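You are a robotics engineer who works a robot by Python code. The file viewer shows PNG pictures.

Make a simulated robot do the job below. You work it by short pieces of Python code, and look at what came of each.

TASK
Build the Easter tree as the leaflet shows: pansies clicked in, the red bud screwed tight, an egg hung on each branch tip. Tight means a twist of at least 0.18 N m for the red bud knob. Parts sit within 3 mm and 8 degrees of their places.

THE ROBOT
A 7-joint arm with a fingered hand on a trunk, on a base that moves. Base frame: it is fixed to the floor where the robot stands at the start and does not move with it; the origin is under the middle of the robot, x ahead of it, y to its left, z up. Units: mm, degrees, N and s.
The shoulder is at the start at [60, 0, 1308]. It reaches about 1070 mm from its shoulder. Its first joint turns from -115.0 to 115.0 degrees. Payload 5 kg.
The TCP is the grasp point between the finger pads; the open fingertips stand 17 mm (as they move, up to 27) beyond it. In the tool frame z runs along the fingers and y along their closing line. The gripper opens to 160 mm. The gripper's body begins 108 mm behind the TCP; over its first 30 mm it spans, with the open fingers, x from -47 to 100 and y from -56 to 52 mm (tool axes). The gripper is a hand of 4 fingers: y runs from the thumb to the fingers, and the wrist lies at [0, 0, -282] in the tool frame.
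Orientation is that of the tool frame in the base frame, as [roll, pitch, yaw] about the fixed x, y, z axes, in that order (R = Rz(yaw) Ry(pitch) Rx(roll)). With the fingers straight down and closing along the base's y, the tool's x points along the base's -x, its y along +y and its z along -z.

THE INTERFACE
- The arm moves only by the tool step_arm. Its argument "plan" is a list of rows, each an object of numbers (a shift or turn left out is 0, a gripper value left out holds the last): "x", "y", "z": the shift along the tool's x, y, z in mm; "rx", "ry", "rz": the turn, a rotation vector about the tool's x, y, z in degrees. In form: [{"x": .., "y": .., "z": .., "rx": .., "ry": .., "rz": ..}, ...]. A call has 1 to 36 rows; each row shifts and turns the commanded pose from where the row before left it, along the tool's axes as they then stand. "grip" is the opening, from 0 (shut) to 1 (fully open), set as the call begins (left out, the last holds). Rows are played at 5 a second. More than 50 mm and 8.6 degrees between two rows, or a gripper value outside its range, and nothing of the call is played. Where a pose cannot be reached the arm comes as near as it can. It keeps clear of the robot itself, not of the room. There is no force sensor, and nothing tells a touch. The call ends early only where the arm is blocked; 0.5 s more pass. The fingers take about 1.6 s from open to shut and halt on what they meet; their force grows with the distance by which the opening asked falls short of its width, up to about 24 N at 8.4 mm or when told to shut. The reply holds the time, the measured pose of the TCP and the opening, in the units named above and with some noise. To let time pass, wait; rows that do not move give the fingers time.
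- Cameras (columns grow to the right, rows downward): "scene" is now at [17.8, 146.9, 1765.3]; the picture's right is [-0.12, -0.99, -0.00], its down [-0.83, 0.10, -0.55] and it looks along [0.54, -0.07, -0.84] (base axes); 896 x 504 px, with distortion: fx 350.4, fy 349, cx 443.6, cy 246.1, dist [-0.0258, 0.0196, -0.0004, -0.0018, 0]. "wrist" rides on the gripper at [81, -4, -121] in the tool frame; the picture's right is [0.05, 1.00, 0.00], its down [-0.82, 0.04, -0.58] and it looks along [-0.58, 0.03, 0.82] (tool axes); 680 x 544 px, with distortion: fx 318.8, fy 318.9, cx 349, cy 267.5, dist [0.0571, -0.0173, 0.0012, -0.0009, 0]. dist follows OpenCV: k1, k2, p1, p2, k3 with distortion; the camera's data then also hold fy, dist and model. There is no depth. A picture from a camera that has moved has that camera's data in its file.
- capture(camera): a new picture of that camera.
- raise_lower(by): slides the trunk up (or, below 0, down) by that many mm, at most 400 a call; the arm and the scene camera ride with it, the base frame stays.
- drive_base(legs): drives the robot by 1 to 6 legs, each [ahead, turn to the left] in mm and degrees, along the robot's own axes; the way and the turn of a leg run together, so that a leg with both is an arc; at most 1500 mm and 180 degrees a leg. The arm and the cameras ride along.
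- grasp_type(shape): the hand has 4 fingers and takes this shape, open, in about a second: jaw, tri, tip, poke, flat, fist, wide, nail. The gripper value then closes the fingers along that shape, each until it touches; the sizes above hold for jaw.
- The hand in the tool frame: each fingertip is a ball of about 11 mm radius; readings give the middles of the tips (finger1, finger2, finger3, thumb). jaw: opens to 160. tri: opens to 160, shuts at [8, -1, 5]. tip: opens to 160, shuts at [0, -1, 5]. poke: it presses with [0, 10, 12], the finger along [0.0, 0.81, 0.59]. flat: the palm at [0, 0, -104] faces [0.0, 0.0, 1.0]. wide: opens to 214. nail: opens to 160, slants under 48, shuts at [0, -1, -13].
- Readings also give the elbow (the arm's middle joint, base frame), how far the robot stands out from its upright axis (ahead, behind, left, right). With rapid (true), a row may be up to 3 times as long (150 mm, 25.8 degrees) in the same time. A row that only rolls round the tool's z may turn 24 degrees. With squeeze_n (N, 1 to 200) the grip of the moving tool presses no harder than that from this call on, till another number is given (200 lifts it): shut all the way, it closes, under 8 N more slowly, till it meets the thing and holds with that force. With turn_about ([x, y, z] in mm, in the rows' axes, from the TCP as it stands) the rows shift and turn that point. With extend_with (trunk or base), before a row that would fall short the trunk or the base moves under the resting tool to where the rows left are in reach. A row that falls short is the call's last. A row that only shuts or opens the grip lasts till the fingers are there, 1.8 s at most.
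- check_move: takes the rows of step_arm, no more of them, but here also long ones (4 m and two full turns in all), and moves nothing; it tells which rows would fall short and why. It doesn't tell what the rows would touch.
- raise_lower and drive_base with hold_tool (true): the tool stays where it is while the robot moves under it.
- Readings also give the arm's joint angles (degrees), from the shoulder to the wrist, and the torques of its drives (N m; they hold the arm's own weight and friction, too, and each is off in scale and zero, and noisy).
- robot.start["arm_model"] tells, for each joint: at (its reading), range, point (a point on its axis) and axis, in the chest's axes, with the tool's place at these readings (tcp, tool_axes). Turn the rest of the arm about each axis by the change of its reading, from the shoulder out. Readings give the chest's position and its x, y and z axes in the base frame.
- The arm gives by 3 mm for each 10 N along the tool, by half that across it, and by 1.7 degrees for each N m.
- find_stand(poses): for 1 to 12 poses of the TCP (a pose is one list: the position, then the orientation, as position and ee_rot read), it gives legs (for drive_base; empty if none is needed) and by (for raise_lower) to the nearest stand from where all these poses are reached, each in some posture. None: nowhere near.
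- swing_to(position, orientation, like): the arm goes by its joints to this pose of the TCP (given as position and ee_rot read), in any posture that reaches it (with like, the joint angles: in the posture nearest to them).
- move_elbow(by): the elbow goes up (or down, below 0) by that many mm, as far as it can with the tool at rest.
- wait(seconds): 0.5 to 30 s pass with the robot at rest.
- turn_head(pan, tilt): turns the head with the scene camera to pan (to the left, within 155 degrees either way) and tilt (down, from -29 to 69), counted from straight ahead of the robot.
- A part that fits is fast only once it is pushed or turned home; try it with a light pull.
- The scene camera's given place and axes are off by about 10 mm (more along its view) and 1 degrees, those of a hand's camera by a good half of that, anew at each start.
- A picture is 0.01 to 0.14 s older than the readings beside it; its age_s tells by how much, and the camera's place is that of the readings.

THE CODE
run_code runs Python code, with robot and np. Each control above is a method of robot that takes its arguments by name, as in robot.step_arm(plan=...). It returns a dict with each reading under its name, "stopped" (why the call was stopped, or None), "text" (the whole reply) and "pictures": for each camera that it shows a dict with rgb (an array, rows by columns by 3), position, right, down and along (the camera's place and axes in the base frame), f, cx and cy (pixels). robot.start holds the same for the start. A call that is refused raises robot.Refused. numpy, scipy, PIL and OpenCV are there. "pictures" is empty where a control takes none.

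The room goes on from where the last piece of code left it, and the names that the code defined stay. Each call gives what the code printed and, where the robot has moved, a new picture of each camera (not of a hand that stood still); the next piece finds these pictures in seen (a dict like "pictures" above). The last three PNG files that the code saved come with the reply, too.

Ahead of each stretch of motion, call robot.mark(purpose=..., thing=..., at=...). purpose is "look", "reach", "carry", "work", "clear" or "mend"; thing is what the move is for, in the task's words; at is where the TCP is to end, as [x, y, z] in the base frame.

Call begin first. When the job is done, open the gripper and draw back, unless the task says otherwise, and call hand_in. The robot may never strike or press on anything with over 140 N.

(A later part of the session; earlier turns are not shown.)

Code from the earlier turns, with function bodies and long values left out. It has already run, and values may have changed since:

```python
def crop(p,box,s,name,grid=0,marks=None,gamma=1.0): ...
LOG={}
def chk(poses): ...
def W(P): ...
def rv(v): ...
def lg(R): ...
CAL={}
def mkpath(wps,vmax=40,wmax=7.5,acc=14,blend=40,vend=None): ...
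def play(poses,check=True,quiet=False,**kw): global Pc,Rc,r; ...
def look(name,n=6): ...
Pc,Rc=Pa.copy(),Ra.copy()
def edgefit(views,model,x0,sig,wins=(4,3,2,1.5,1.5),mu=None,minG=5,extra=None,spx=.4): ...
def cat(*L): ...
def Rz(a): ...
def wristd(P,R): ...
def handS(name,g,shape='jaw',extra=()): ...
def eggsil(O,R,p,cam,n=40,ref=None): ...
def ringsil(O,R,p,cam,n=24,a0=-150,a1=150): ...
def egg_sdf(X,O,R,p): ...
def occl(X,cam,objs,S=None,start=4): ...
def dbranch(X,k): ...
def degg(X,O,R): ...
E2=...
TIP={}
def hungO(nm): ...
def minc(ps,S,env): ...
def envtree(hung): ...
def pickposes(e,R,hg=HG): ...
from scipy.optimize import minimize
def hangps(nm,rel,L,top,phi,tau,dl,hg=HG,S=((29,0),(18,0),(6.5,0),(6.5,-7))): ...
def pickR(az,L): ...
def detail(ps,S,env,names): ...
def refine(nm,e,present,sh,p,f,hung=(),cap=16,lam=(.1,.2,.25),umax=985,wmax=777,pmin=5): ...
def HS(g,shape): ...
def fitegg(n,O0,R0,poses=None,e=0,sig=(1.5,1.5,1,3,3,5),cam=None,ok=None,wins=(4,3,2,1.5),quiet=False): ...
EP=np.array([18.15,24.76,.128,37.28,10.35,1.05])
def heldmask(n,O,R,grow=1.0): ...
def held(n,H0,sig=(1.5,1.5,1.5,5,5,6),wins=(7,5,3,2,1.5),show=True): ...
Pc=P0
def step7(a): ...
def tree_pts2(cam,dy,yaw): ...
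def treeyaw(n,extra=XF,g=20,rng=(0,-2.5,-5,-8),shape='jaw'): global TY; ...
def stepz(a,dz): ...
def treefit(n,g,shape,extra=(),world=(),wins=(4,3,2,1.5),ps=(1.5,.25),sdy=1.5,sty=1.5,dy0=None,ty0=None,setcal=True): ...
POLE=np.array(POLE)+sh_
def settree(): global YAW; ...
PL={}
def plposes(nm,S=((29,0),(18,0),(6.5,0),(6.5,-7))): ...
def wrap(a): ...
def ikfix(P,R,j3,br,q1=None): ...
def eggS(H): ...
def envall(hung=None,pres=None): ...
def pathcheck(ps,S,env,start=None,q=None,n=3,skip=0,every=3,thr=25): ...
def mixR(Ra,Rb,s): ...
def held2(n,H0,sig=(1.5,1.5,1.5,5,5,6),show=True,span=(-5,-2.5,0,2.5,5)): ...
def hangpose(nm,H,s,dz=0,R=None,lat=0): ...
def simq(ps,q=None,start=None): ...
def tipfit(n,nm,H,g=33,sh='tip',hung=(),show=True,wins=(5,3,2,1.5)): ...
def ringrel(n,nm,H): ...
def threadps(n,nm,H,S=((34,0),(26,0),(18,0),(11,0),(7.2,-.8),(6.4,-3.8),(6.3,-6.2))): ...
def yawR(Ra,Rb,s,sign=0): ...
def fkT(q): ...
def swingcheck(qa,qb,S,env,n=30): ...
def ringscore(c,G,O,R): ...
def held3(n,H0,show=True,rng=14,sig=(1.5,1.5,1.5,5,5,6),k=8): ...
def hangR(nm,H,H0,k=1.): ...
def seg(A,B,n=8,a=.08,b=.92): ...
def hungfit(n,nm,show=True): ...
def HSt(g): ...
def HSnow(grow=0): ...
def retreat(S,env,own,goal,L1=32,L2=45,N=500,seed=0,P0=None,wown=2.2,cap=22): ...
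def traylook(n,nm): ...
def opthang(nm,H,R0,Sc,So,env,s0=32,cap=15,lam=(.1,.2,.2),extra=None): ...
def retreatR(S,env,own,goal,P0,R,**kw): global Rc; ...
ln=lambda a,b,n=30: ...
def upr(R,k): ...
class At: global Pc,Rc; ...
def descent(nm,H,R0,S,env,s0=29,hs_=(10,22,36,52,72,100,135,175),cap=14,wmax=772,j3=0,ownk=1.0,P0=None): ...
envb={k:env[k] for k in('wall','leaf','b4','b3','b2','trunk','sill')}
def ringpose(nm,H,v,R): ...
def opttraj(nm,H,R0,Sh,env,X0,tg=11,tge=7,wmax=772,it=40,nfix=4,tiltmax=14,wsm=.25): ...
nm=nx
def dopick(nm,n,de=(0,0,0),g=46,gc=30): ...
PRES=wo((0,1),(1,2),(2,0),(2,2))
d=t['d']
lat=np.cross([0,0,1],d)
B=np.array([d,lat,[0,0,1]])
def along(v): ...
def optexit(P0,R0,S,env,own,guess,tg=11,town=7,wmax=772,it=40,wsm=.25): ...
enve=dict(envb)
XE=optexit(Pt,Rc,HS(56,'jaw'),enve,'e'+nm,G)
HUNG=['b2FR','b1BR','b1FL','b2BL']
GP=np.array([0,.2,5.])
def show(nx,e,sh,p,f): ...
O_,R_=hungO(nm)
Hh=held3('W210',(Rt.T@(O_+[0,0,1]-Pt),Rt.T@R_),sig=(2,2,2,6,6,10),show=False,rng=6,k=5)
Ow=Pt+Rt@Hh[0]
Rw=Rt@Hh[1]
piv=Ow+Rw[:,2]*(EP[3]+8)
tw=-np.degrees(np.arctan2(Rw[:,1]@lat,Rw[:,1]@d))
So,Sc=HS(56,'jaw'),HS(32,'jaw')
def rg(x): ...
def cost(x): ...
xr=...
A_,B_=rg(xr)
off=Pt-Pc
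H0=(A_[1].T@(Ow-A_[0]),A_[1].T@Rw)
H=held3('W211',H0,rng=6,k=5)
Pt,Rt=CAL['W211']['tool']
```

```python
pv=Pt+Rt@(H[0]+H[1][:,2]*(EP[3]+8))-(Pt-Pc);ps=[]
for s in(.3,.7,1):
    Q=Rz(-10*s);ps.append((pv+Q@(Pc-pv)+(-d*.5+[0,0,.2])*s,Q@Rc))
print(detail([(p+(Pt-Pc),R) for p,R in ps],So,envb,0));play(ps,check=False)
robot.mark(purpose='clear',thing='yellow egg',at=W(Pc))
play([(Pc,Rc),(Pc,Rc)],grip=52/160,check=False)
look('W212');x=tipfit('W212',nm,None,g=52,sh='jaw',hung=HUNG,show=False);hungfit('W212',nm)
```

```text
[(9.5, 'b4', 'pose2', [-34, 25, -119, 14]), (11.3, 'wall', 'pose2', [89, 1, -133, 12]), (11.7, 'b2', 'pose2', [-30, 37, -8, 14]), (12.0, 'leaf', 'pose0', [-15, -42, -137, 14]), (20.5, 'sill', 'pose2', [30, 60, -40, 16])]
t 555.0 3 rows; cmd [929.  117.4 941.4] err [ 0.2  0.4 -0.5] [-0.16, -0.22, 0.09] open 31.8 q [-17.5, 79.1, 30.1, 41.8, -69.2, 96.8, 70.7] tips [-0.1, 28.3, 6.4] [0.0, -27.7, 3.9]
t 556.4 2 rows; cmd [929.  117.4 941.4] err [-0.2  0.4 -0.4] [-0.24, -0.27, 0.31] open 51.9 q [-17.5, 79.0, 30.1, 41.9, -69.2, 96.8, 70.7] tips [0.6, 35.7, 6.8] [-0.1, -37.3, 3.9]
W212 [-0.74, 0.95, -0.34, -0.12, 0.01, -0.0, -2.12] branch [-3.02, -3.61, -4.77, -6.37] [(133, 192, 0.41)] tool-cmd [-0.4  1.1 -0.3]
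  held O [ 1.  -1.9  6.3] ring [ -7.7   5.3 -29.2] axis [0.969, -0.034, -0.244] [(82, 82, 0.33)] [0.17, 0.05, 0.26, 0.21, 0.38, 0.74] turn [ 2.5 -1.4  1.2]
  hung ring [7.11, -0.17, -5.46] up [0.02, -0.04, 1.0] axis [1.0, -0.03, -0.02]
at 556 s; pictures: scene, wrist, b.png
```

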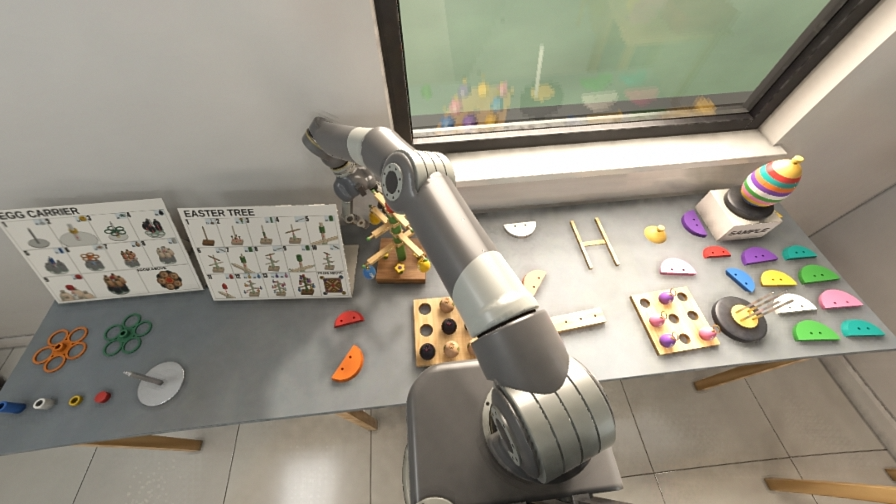

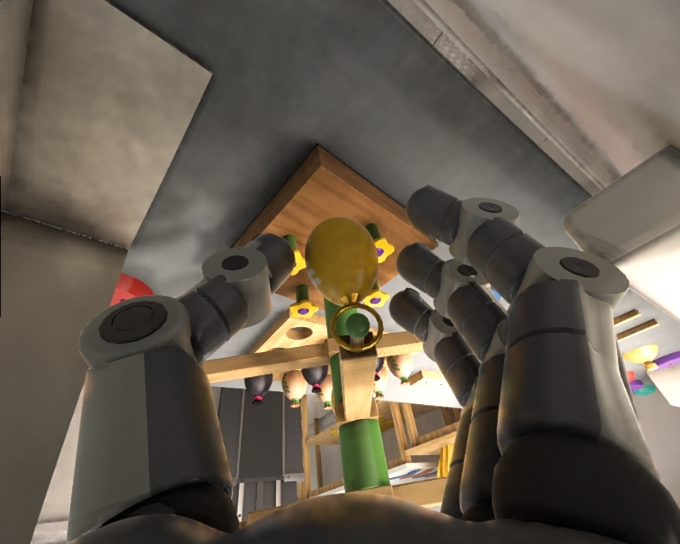

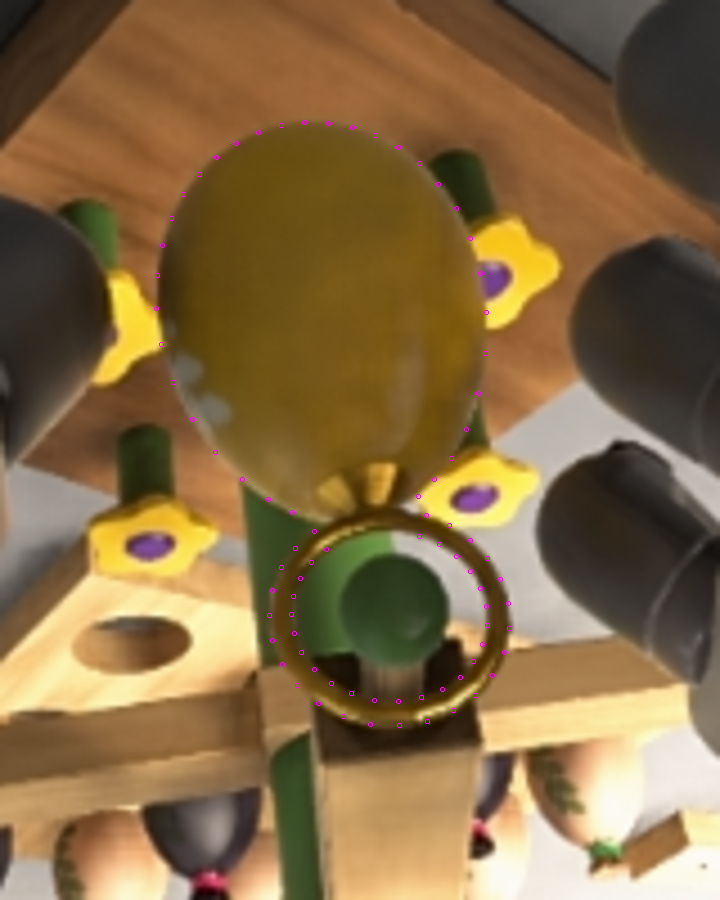

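```python
order=(('b3BR',(0,2),[103,3,0,-3,0,3],0),('b4BL',(2,1),[95,0,0,0,0,3],0),('b3FL',(1,0),[127,7.5,0,0,-7.9,5.3],0),('b4FR',(0,0),[92,0,0,0,0,3],1));pres=list(PRES);hung=list(HUNG)
for nx,e,p,f in order:
    p=refine(nx,e,pres,'jaw',p,f,hung=hung,pmin=6,lam=(.3,.4,.6));show(nx,e,'jaw',p,f);PL[nx]=(e,'jaw',p,f);pres.remove(e);hung.append(nx)
Pt=CAL['W212']['tool'][0];R00=CAL['W208']['cmd'][1] if 'cmd' in CAL['W208'] else LOG['W208']['cmd'][1];P00=CAL['W208']['tool'][0]
G=np.array([np.r_[P00+v[:3]-Pt,lg(rv(v[3:])@R00@Rc.T)] for v in XE]);G[0]=0;G[1]=(G[0]+G[2])/2
XE2=optexit(Pt,Rc,HS(51,'jaw'),enve,'e'+nm,G)
```

```text
b3BR (0, 2) jaw [117.3, 4.7, -0.1, -0.0, -0.0, 5.5] w 660 [622, 617, 613, 614] wrist [ 914.  -39. 1279.]
  pick [(6.0, 'tray', 'pose0', [30, 34, 6, 11]), (18.9, 'table', 'pose0', [30, 34, 6, 11])]
  hang [(16.0, 'trunk', 'pose3', [-59, 0, -127, 8]), (16.1, 'b3', 'pose2', [0, -43, -12, 16]), (23.7, 'b4', 'pose2', [0, -64, -52, 20])]
      f 0 pick [-42.  39. -94.] hang [[-11.0, 57.0, 111.0], [-43.0, 60.0, 130.0]]
b4BL (2, 1) jaw [95.0, 0.0, 0.0, 0.0, 0.0, 3.0] w 667 [666, 656, 645, 645] wrist [ 916.  104. 1326.]
  pick [(6.0, 'tray', 'pose0', [0, -36, 4, 13]), (18.9, 'table', 'pose0', [0, -36, 4, 13])]
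  hang [(20.5, 'b4', 'pose2', [0, -45, -17, 17]), (24.5, 'b3', 'pose3', [-30, 24, 6, 11])]
      f 0 pick [-42.  46. -62.] hang [[-17.0, 64.0, 57.0], [-47.0, 68.0, 73.0]]
b3FL (1, 0) jaw [127.0, 6.6, 0.0, -0.1, -0.0, 4.8] w 562 [536, 536, 537, 537] wrist [ 747.  138. 1278.]
  pick [(6.0, 'g00', 'pose0', [0, -40, -6, 15]), (6.0, 'tray', 'pose0', [30, 24, 6, 11]), (17.3, 'table', 'pose0', [30, 34, 6, 11])]
  hang [(12.9, 'b3', 'pose1', [0, -45, -17, 17]), (16.8, 'b4', 'pose2', [0, -64, -52, 20]), (17.2, 'trunk', 'pose2', [-34, -25, -119, 14])]
      f 0 pick [-55.  23. -71.] hang [[-19.0, 36.0, -39.0], [-56.0, 45.0, -16.0]]
b4FR (0, 0) jaw [92.0, 0.0, 0.0, 0.0, 0.0, 3.0] w 572 [478, 488, 499, 498] wrist [ 756.   -4. 1326.]
  pick [(6.0, 'tray', 'pose0', [0, 34, 6, 11]), (18.9, 'table', 'pose0', [0, -36, 4, 13])]
  hang [(18.2, 'b4', 'pose1', [30, 37, -8, 14]), (20.9, 'b3', 'pose3', [30, 24, 6, 11]), (22.8, 'trunk', 'pose3', [62, 1, -119, 12])]
      f 1 pick [-49.  32. -51.] hang [[-10.0, 40.0, 63.0], [-37.0, 44.0, 84.0]]
[0. 0. 0. 0. 0. 0.] [(6.6, 'eb2BL'), (9.4, 'b4'), (11.2, 'wall'), (12.3, 'b2')] w 758
[ 4.9  2.1  5.5 -0.3 -1.   2. ] [(6.2, 'eb2BL'), (11.0, 'wall'), (11.6, 'b2'), (12.7, 'b4')] w 757
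[ 9.2  3.3 11.  -0.1 -2.2  3.6] [(6.3, 'eb2BL'), (11.0, 'wall'), (11.5, 'b2'), (14.7, 'leaf')] w 754
[15.   4.4 21.   0.1 -4.   5.1] [(8.1, 'eb2BL'), (11.0, 'b2'), (11.0, 'wall'), (17.3, 'leaf')] w 749
[19.5  6.  33.4  0.2 -5.7  6. ] [(11.0, 'wall'), (12.2, 'eb2BL'), (12.3, 'b2'), (17.8, 'leaf')] w 744
[24.3  7.7 52.4  0.1 -7.7  6.7] [(11.0, 'wall'), (13.6, 'b2'), (14.6, 'leaf'), (16.7, 'eb2BL')] w 739
[29.   8.6 79.5  0.2 -9.8  7.2] [(11.0, 'leaf'), (11.0, 'wall')] w 732
[ 28.6   9.1 117.6   0.8 -10.8   8. ] [(14.2, 'wall'), (21.0, 'leaf')] w 726
[ 21.9   6.2 182.6   2.1 -11.8   9.5] [(21.8, 'wall')] w 715
at 556 s; pictures: none, as the robot has not moved
```

```python
nx='b3BR';pk,hs=plposes(nx);RP=pk[1];HOV=pk[0]+[0,0,58]
EX=[(Pc+v[:3],rv(v[3:])@Rc,10) for v in XE2[2:]];RT_=EX[-1][1];EX[-1]=(EX[-1][0]+[-8,0,8],RT_,30)
ps0=mkpath(EX+[((905,20,1178),yawR(RT_,RP,.05),60),((720,-380,1120),yawR(RT_,RP,.55),150),(HOV+[15,35,60],RP,45),(HOV,RP)],vmax=46,wmax=8,acc=5,vend=10)
o=Pt-Pc;q=pathcheck([(P+o,R) for P,R in ps0],HS(51,'jaw'),envall(),start=(Pt,Rc),every=4,thr=40);print(chk(ps0[::2]))
```

```text
35 rows; near: {'sill': (20.9, 0), 'wall': (11.0, 3), 'leaf': (9.2, 6), 'b2': (10.4, 3), 'b4': (9.6, 0), 'eb2BL': (6.0, 1), 'arm': (33.4, 'wall', 0), 'trunk': (31.2, 11), 'g02': (22.9, 34)}
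    (0, [-18, 79, 30, 41, -69, 97, 70], 757)
    (4, [-16, 72, 31, 50, -71, 90, 73], 740)
    (8, [-12, 55, 34, 63, -70, 90, 73], 707)
    (12, [12, 36, 42, 94, -62, 76, 64], 590)
    (16, [39, 25, 47, 115, -54, 58, 39], 484)
    (20, [65, 23, 48, 124, -50, 46, 5], 437)
    (24, [83, 33, 44, 120, -55, 41, -26], 455)
    (28, [94, 49, 40, 105, -61, 45, -60], 538)
    (32, [97, 65, 37, 84, -63, 50, -85], 632)
    (34, [97, 68, 36, 81, -63, 50, -86], 644)
every row is in reach
at 556 s; pictures: scene, wrist
```

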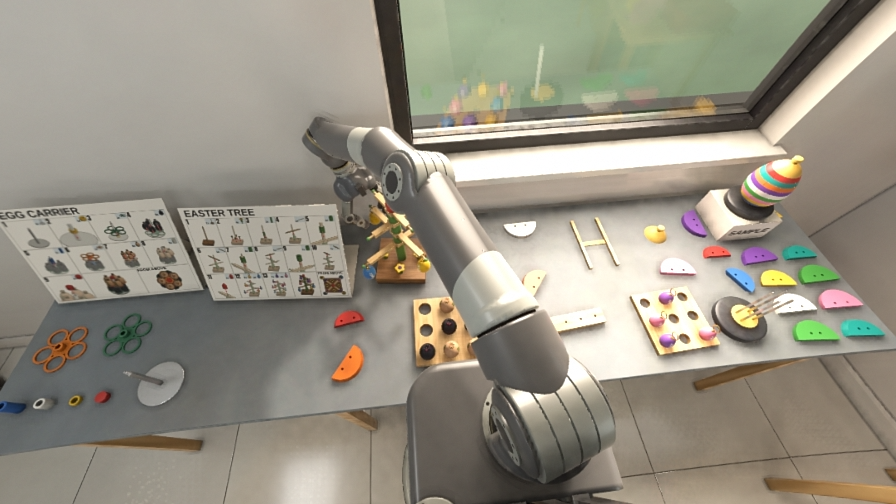

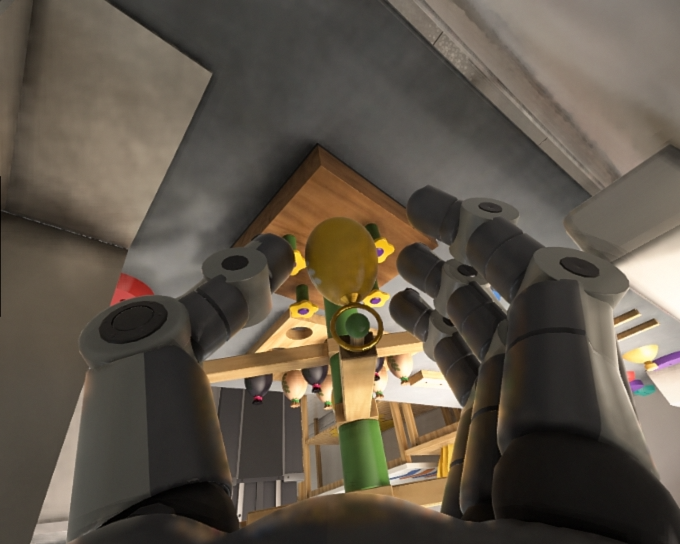

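```python
robot.mark(purpose='reach',thing='pink egg',at=W(pk[0]))
play(ps0);nm=nx
He=traylook('W213',nm)
```

```text
t 563.8 35 rows; cmd [ 502.  -787.6  896. ] err [2.5 0.5 0.8] [0.1, -0.29, 0.32] open 52.0 q [96.7, 68.0, 36.7, 80.8, -63.5, 50.0, -86.2] tips [0.6, 35.7, 6.8] [-0.1, -37.3, 3.9]
W213 cam [1.07, 0.01, 0.18, 0.11, -0.06, -0.01] [0.08, 0.07, 0.09] [(164, 245, 0.26)] tool-cmd [ 2.5 -0.5  0.9] [0.11, -0.24, 0.19]
  egg [-0.2, 0.57, 0.95, 0.01, -0.4, -0.28] [0.17, 0.25, 0.48, 0.2, 0.19, 0.42] [(73, 73, 0.27)]
at 564 s; pictures: scene, wrist, a.png, b.png
```

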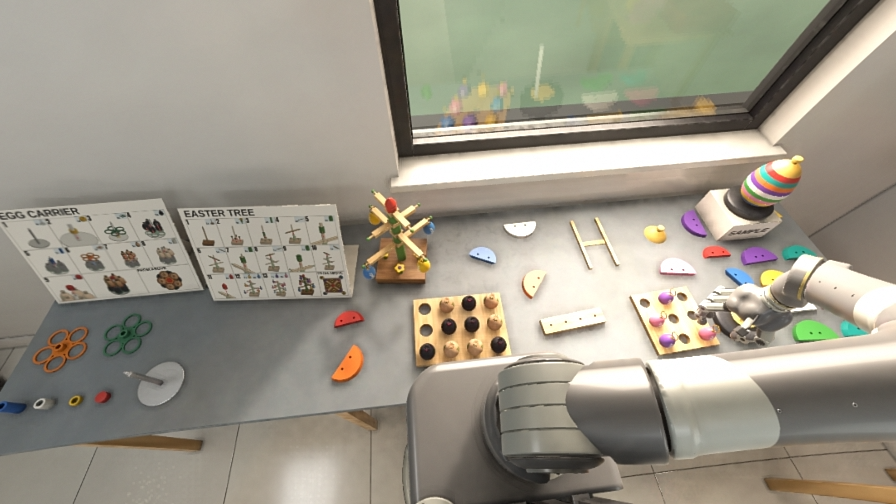

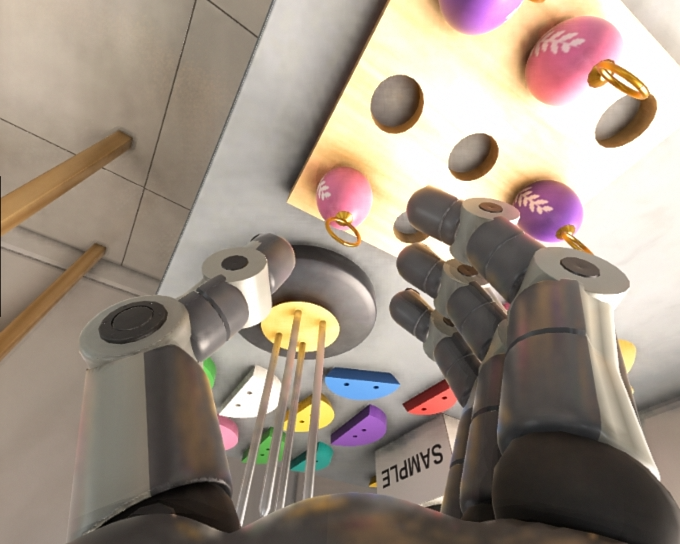

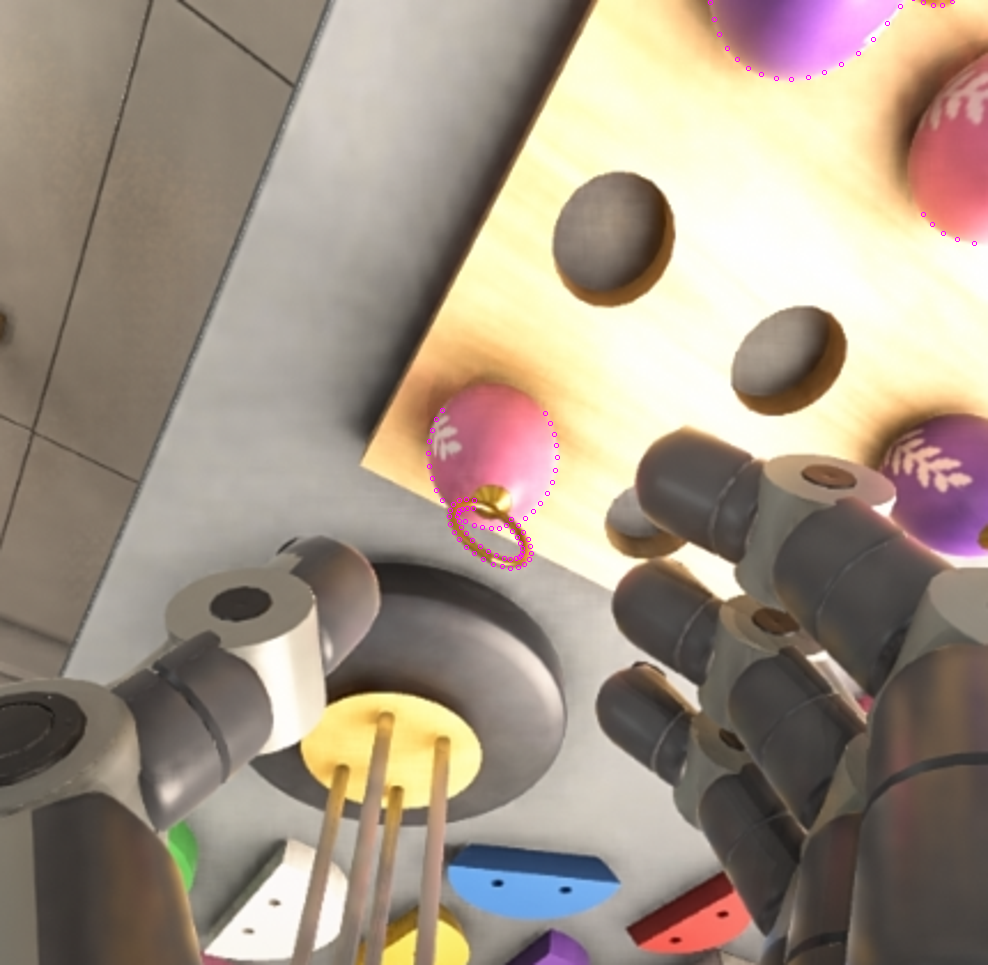

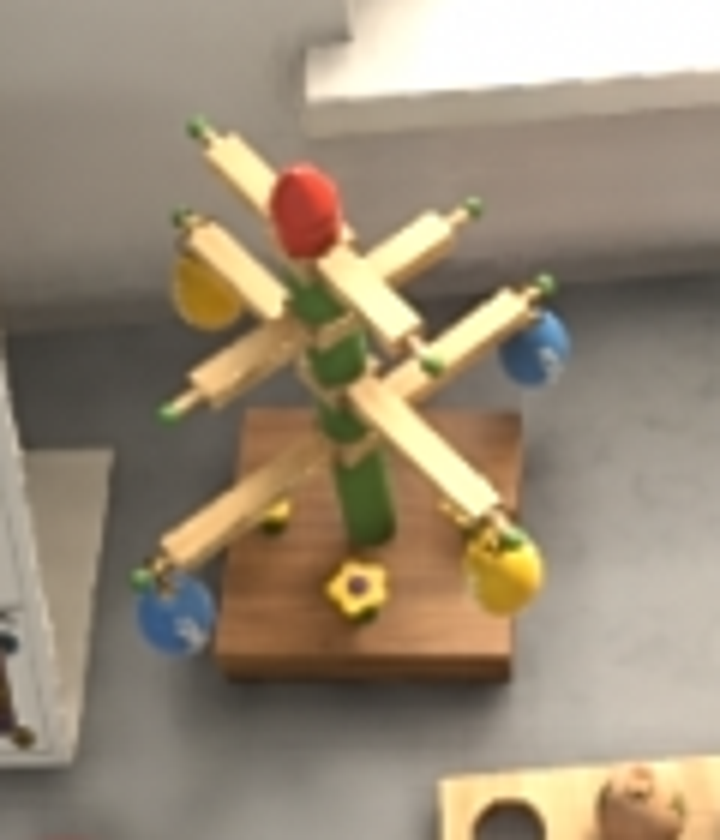

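```python
pk,H0=dopick(nm,'W213',(0,0,.2),g=None)
look('W214');print(H0[0],H0[0]+H0[1][:,2]*EP[3]);H=held3('W214',H0,rng=10)
PRES=[e for e in PRES if e!=PL[nm][0]];t=TIP[nm];d=t['d'];lat=np.cross([0,0,1],d);B=np.array([d,lat,[0,0,1]]);RP=pk[1];envp=envtree(HUNG)
RH=opthang(nm,H,hangR(nm,H,H0,1),HS(32,'jaw'),HS(50,'jaw'),envp,s0=36,cap=13,lam=(.5,.5,.8))
PRE=hangpose(nm,H,36,0,RH)[0];SE=np.vstack([HS(32,'jaw'),eggS(H)])
ps1=mkpath([(Pc+[0,0,90],RP,40),((720,-430,1020),yawR(RP,RH,.5),150),(PRE+d*45-lat*12+[0,0,22],yawR(RP,RH,.96),35),(PRE,RH)],vmax=45,wmax=8,vend=7)
q=pathcheck(ps1,SE,envall(),skip=1,every=4,thr=40);print(chk(ps1[::2]+[hangpose(nm,H,6.5,0,RH),hangpose(nm,H,6.5,-7,RH)]))
```

```text
t 565.3 6 rows; cmd [ 499.5 -787.1  837.3] err [0.7 0.9 1.1] [-0.08, -0.17, 0.1] open 52.0 q [95.5, 74.1, 34.8, 77.5, -65.5, 46.5, -84.2] tips [0.6, 35.7, 6.8] [-0.1, -37.3, 3.9]
t 567.0 1 rows; cmd [ 499.5 -787.1  837.3] err [1.  0.7 0.6] [-0.08, -0.17, 0.2] open 33.1 q [95.5, 74.1, 34.8, 77.4, -65.5, 46.4, -84.3] tips [-0.7, 26.6, 5.8] [-0.1, -27.8, 3.1]
[[29.9, 25.0, 6.1], [-0.7, 26.6, 5.8], [-30.0, 24.6, 5.7], [-0.1, -27.8, 3.1]]
[ 0.5  0.2 10.4] [ -2.6   0.2 -26.7]
  held O [ 1.2  0.5 10.5] ring [ -0.8   0.  -26.7] axis [0.882, 0.468, -0.055] [(76, 77, 0.4)] [0.19, 0.07, 0.31, 0.12, 0.22, 0.41] turn [-0.7 -1.6  0.7]
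turn [ 0.1 -0.   0. ] [(10.3, 'b3', 'pose3', [0, -37, -12, 16]), (11.9, 'trunk', 'pose3', [-34, -25, -119, 14]), (22.1, 'b4', 'pose3', [0, -62, -52, 20])] open [(11.9, 'trunk', 'pose0', [-34, -25, -119, 14]), (17.5, 'b3', 'pose0', [0, -46, -17, 17])] axis [1.0, -0.0, 0.0] up [-0.0, -0.0, 1.0] w 616
26 rows; near: {'table': (17.5, 1), 'tray': (4.6, 1), 'b3': (11.7, 23), 'b1': (27.9, 25), 'eb1BR': (30.4, 25)}
    (0, [96, 74, 35, 78, -65, 47, -84], 657)
    (4, [94, 58, 37, 93, -62, 48, -63], 592)
    (8, [79, 46, 35, 109, -56, 43, -13], 515)
    (12, [59, 39, 33, 114, -48, 44, 31], 490)
    (16, [35, 40, 29, 108, -42, 48, 73], 522)
    (20, [14, 47, 25, 92, -37, 57, 107], 600)
    (24, [5, 51, 22, 88, -35, 56, 125], 616)
    (25, [4, 51, 22, 88, -34, 56, 126], 616)
every row is in reach
at 567 s; pictures: scene, wrist, b.png
```

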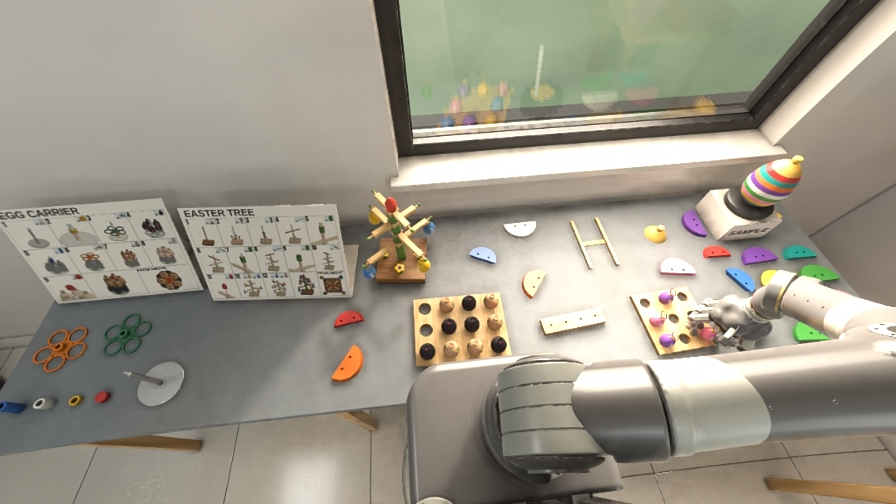

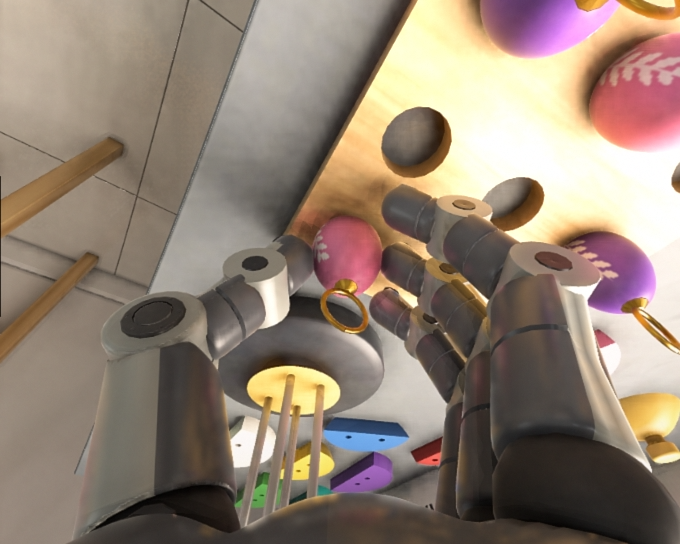

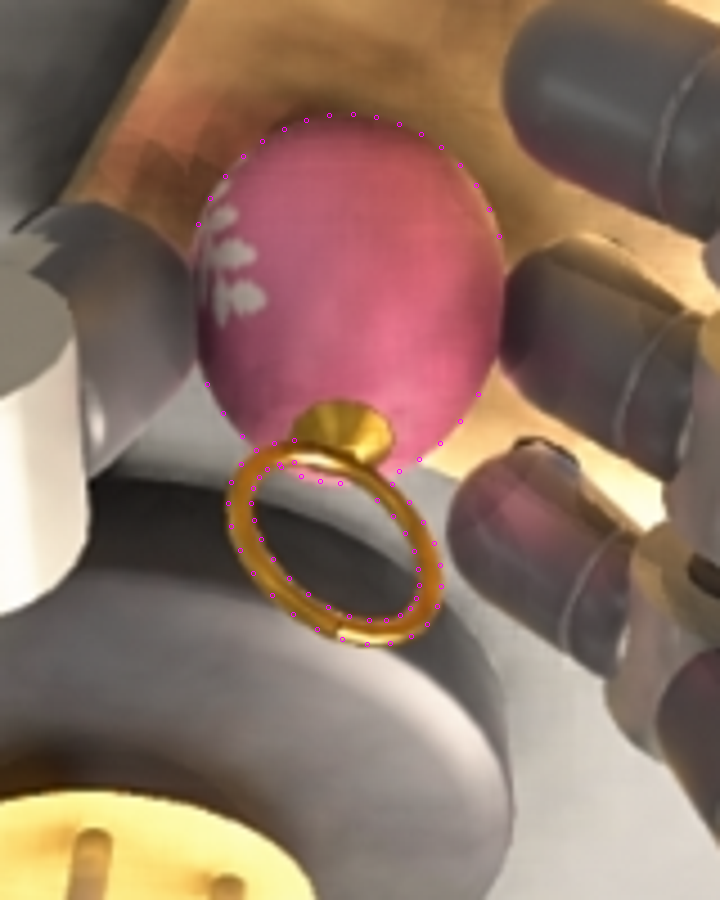

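```python
RH=hangR(nm,H,H0,.3);hp=[hangpose(nm,H,s,dz,RH) for s,dz in((36,0),(18,0),(6.5,0),(6.5,-6))];print(detail(hp,HS(32,'jaw'),envp,0),np.round(B@RH@H[1],2).tolist())
PRE=hp[0][0]
ps1=mkpath([(Pc+[0,0,90],RP,40),((720,-430,1020),yawR(RP,RH,.5),150),(PRE+d*45-lat*12+[0,0,15],yawR(RP,RH,.96),35),(PRE,RH)],vmax=45,wmax=8,vend=7)
q=pathcheck(ps1,SE,envall(),skip=1,every=40,thr=40)
robot.mark(purpose='carry',thing='pink egg',at=W(hp[-1][0]))
play(ps1)
look('W215');H=held3('W215',H,rng=4,k=3);x=tipfit('W215',nm,H,g=32,sh='jaw',hung=HUNG)
```

```text
[(10.3, 'b3', 'pose2', [0, -37, -12, 16]), (13.6, 'trunk', 'pose2', [-34, -25, -119, 14]), (23.0, 'b4', 'pose2', [0, -62, -52, 20])] [[-0.01, 1.0, 0.01], [-1.0, -0.01, 0.02], [0.02, -0.01, 1.0]]
26 rows; near: {'table': (17.4, 1), 'tray': (4.5, 1), 'b3': (12.1, 24), 'b1': (27.9, 25), 'eb1BR': (30.6, 25)}
    (0, [96, 74, 35, 78, -65, 47, -84], 657)
    (25, [4, 51, 22, 87, -35, 58, 125], 621)
t 572.7 26 rows; cmd [895.8 -34.7 998.4] err [-2.3 -0.8  1. ] [-0.12, -0.19, 0.32] open 32.0 q [4.4, 50.7, 22.3, 87.2, -34.7, 57.5, 125.3] tips [-0.7, 26.6, 5.8] [-0.1, -27.8, 3.1]
  held O [ 1.6  0.4 10.1] ring [ -0.5   0.  -27.2] axis [0.882, 0.468, -0.057] [(76, 76, 0.22)] [0.18, 0.07, 0.3, 0.11, 0.21, 0.41] turn [ 0.1  0.2 -0. ]
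W215 [-0.0, 1.59, 0.9, 0.15, -0.04, -0.01, -1.96] branch [-3.07, -3.48, -4.49, -6.14] [(178, 234, 0.3)] tool-cmd [-1.2  1.1  1.8]
  ring (s,lat,dz) [34.7 -0.3  2.2] axis [ 1. -0. -0.] egg up [0. 0. 1.]
at 573 s; pictures: scene, wrist, b.png, a.png
```

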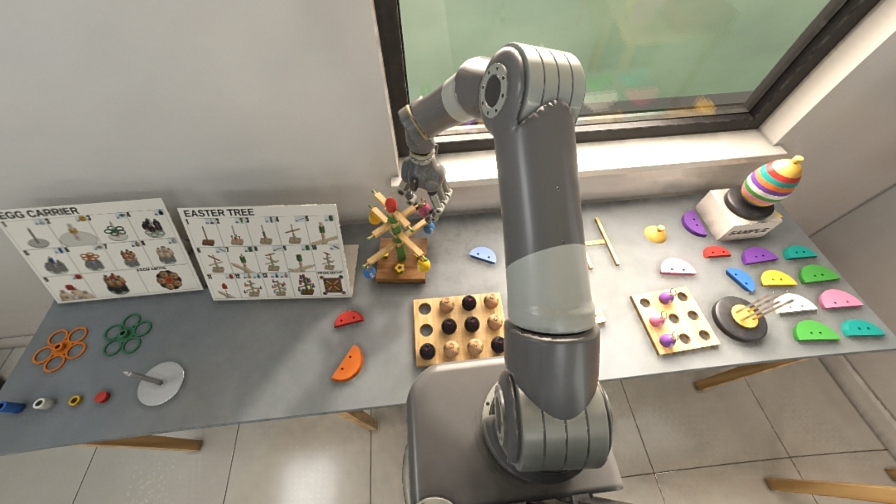

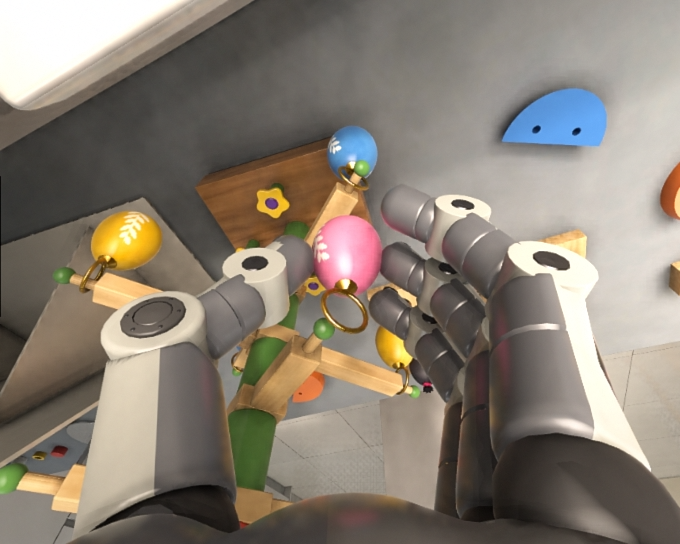

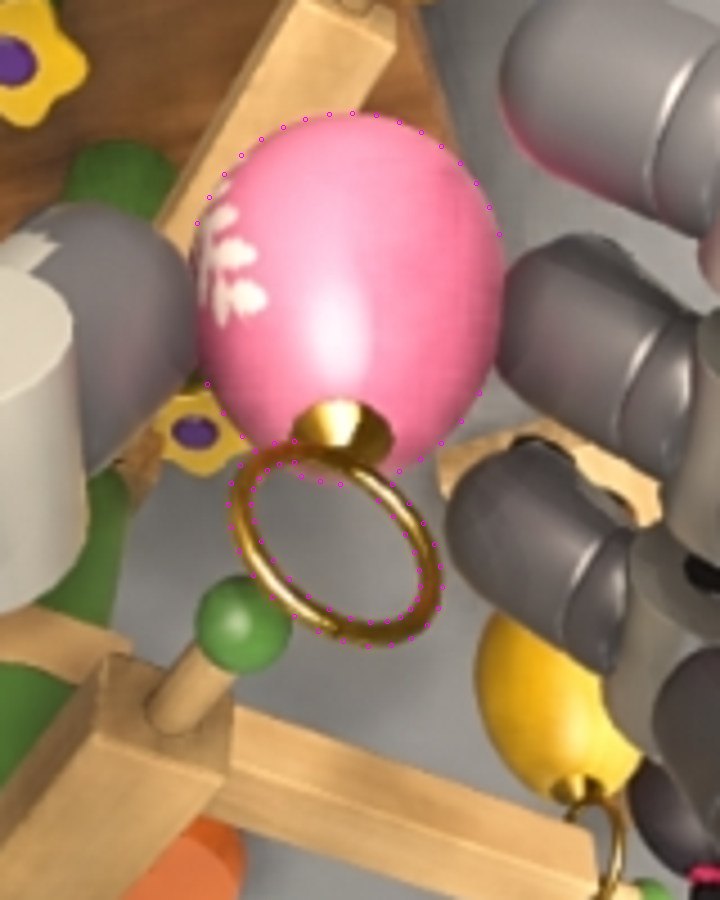

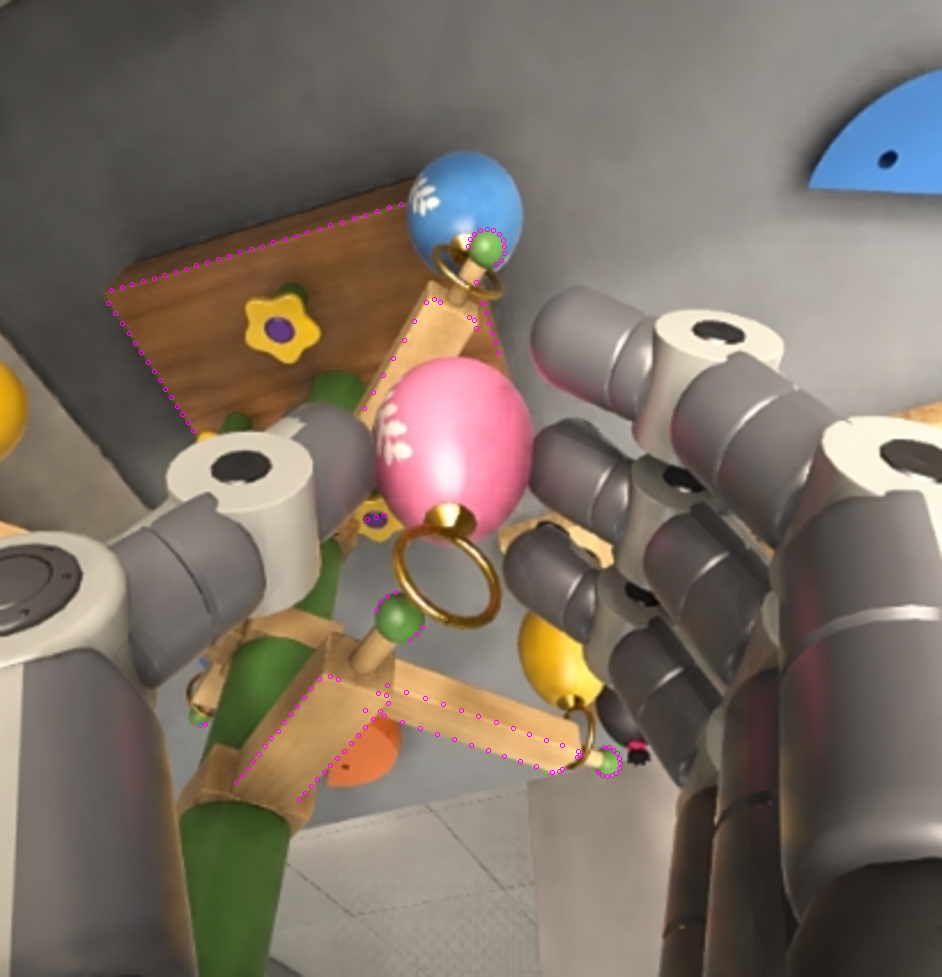

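```python
SS=((30,0),(24,0),(17,0),(11,0),(7.2,-.7),(6.4,-3.4),(6.3,-5.4))
ps2=threadps('W215',nm,H,SS);play(ps2)
look('W216');H2=held3('W216',H,rng=4,k=3);x=tipfit('W216',nm,H2,g=32,sh='jaw',hung=HUNG,show=False)
def hungworld(n,h,g,sh,extra=(),show=None):
    "pose of an egg already hanging, from a calibrated wrist view"
    c=dict(CAL[n]);O,R=hungO(h);O=O+[0,0,.9];S=handS(n,g,sh,extra);best=[];t=TIP[h];B=np.array([t['d'],np.cross([0,0,1],t['d']),[0,0,1]]);c['mask']=np.ones((544,680),bool);c['mask'][485:]=False
    brs=[(lambda X,k=k:dbranch(X,k)) for k in range(4)]+[E2['trunk']]+[(lambda X,OR=hungO(o):degg(X,*OR)) for o in HUNG if o!=h]
    for ds in(-2,0,2):
        for dy in(-8,0,8):
            O1,R1=O+t['d']*ds,Rz(dy)@R;f=lambda x,O1=O1,R1=R1:(O1+x[:3],rv(x[3:])@R1)
            X=eggsil(O1,R1,EP,c)[0];k1=occl(X,c,brs,S)&(((X-O1)@R1)[:,2]<22.5);k2=occl(ringsil(O1,R1,EP,c)[0],c,brs+[lambda X:egg_sdf(X,O1,R1,EP)],S);ok=np.r_[k1,k2]
            if k2.sum()<10: continue
            def m(x,i,cam):
                a,t_=cat(eggsil(*f(x),EP,c),ringsil(*f(x),EP,c));return a[ok],t_[ok]
            x,sd,UV,st=edgefit([c],m,np.zeros(6),(1.5,1.5,.5,2,2,8),wins=(3,2,1.5),minG=4);best.append((st[0][0]/st[0][1]/(st[0][2]+.25),f(x),st,UV[0],sd))
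    if not best: print(h,'hidden');return
    b=max(best,key=lambda a:a[0]);O,R=b[1];ring=B@(O+R[:,2]*EP[3]-np.r_[POLE,t['z']]-t['d']*t['e']);ax=B@R[:,1];up=B@R[:,2]
    print(h,n,'ring',np.round(ring,1).tolist(),'yaw',round(float(np.degrees(np.arctan(ax[1]/ax[0]))),1),'+-',round(float(b[4][5]),1),'tilt',round(float(np.degrees(np.arccos(up[2]))),1),b[2])
    if show: u,v=b[3].mean(0).round().astype(int);crop(CAL[n],(max(u-55,0),max(v-55,0),min(u+55,680),min(v+55,544)),7,show,marks=b[3])
for h in('b2FR','b1BR','b2BL'): hungworld('W215',h,32,'jaw',[eggS(H)],show='a.png' if h=='b2FR' else None)
```

```text
t 574.6 7 rows; cmd [879.4 -11.5 990.8] err [-0.6  1.1 -0.6] [-0.12, -0.19, 0.32] open 30.5 q [2.1, 50.3, 22.0, 89.6, -33.9, 54.9, 128.8] tips [0.5, 26.5, 6.5] [0.8, -28.4, 4.1]
  held O [1.5 0.  9.1] ring [ -1.1  -0.  -28.1] axis [0.892, 0.448, -0.062] [(70, 76, 0.25)] [0.19, 0.07, 0.31, 0.12, 0.23, 0.47] turn [ 0.5  0.6 -1.3]
W216 [-0.75, 1.09, 1.12, 0.08, -0.05, -0.01, -1.96] branch [-3.06, -3.47, -4.48, -6.11] [(177, 239, 0.29)] tool-cmd [-1.1  1.4  1.4]
  ring (s,lat,dz) [ 5.6  0.1 -4.8] axis [ 1.  0. -0.] egg up [ 0. -0.  1.]
b2FR W215 ring [4.0, 1.9, -6.0] yaw -8.8 +- 2.1 tilt 3.5 [(42, 45, 0.24)]
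b1BR W215 ring [5.8, -0.1, -5.2] yaw -9.7 +- 0.5 tilt 2.7 [(75, 79, 0.32)]
b2BL W215 ring [6.0, -0.2, -5.8] yaw -3.1 +- 0.4 tilt 2.5 [(76, 79, 0.37)]
at 575 s; pictures: scene, wrist, b.png, a.png
```

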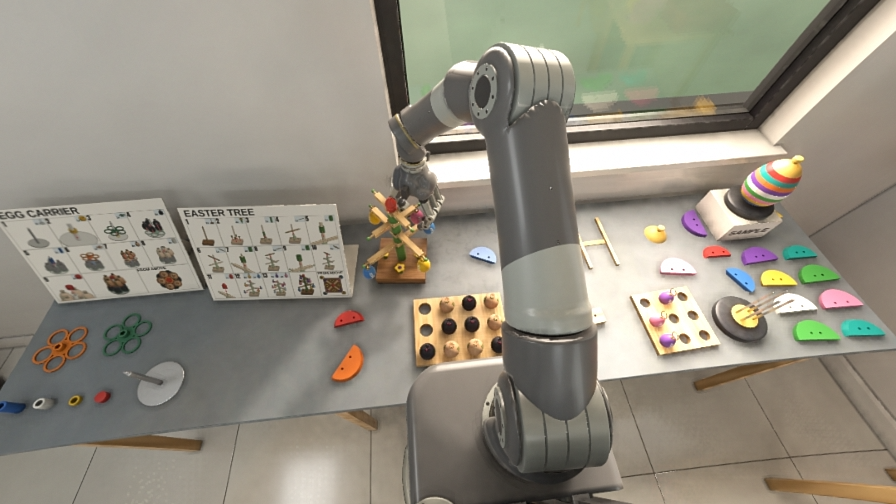

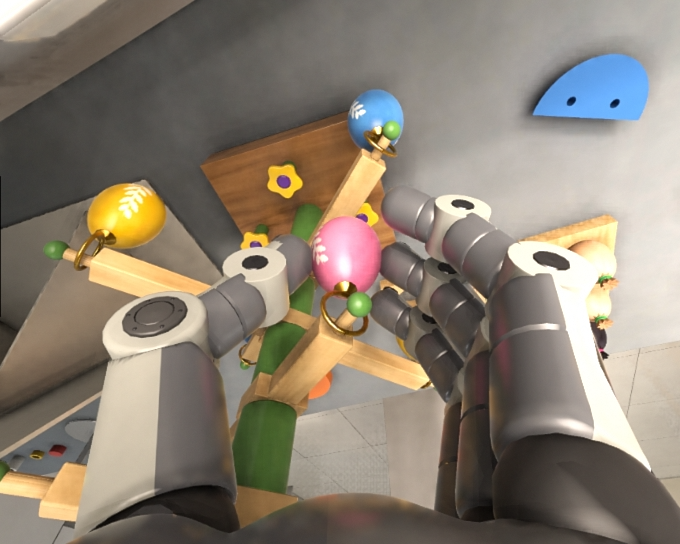

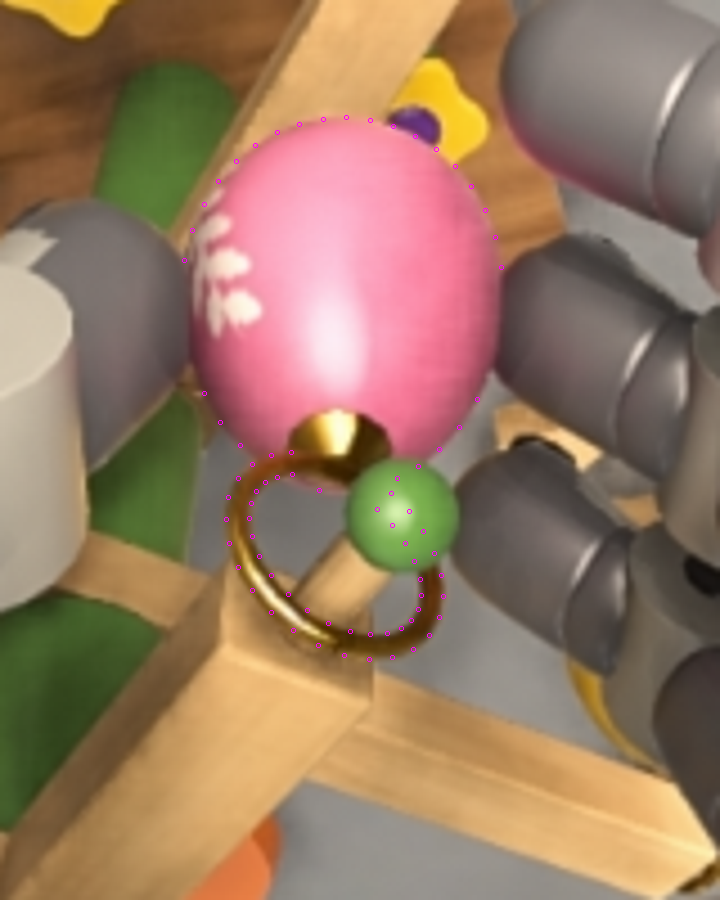

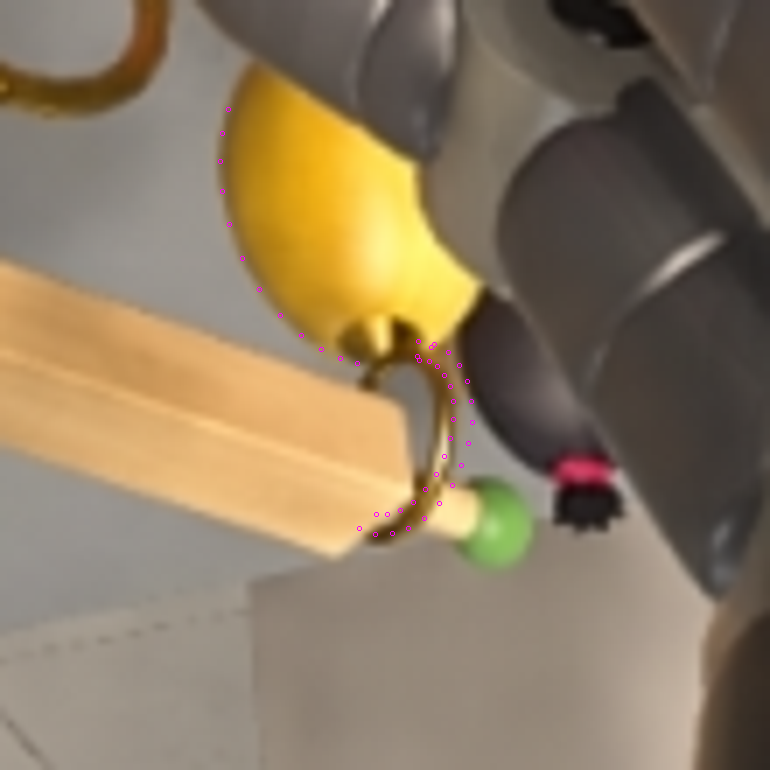

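```python
hungworld('W215','b1BR',32,'jaw',[eggS(H)],show='a.png');hungworld('W216','b1BR',32,'jaw',[eggS(H)],show='b.png');hungworld('W216','b2BL',32,'jaw',[eggS(H)],show='c.png')
for n,g,sh in(('W206',32,'jaw'),('W207',32,'jaw'),('W209',57,'jaw'),('W198',50,'tip')):
    for h in('b1BR','b1FL','b2FR'):
        try: hungworld(n,h,g,sh)
        except Exception as ex: print(n,h,'no fit')
```

```text
b1BR W215 ring [5.8, -0.1, -5.2] yaw -9.7 +- 0.5 tilt 2.7 [(75, 79, 0.32)]
b1BR W216 ring [7.0, 0.1, -5.1] yaw -0.0 +- 0.4 tilt 1.7 [(77, 79, 0.34)]
b2BL W216 ring [5.8, -0.6, -5.4] yaw -2.8 +- 0.3 tilt 2.5 [(79, 79, 0.45)]
b1BR hidden
b1FL hidden
b2FR hidden
b1BR hidden
b1FL hidden
b2FR hidden
b1BR hidden
b1FL hidden
b2FR hidden
b1BR W198 ring [6.9, -0.4, -5.8] yaw -0.7 +- 0.5 tilt 1.3 [(70, 71, 0.41)]
b1FL hidden
numpy/_core/fromnumeric.py:3860: RuntimeWarning: Mean of empty slice.
  return _methods._mean(a, axis=axis, dtype=dtype,
numpy/_core/_methods.py:144: RuntimeWarning: invalid value encountered in scalar divide
  ret = ret.dtype.type(ret / rcount)
b2FR W198 ring [4.5, 0.0, -5.9] yaw -8.0 +- 8.0 tilt 0.0 [(0, 56, nan)]
at 575 s; pictures: a.png, b.png, c.png
```

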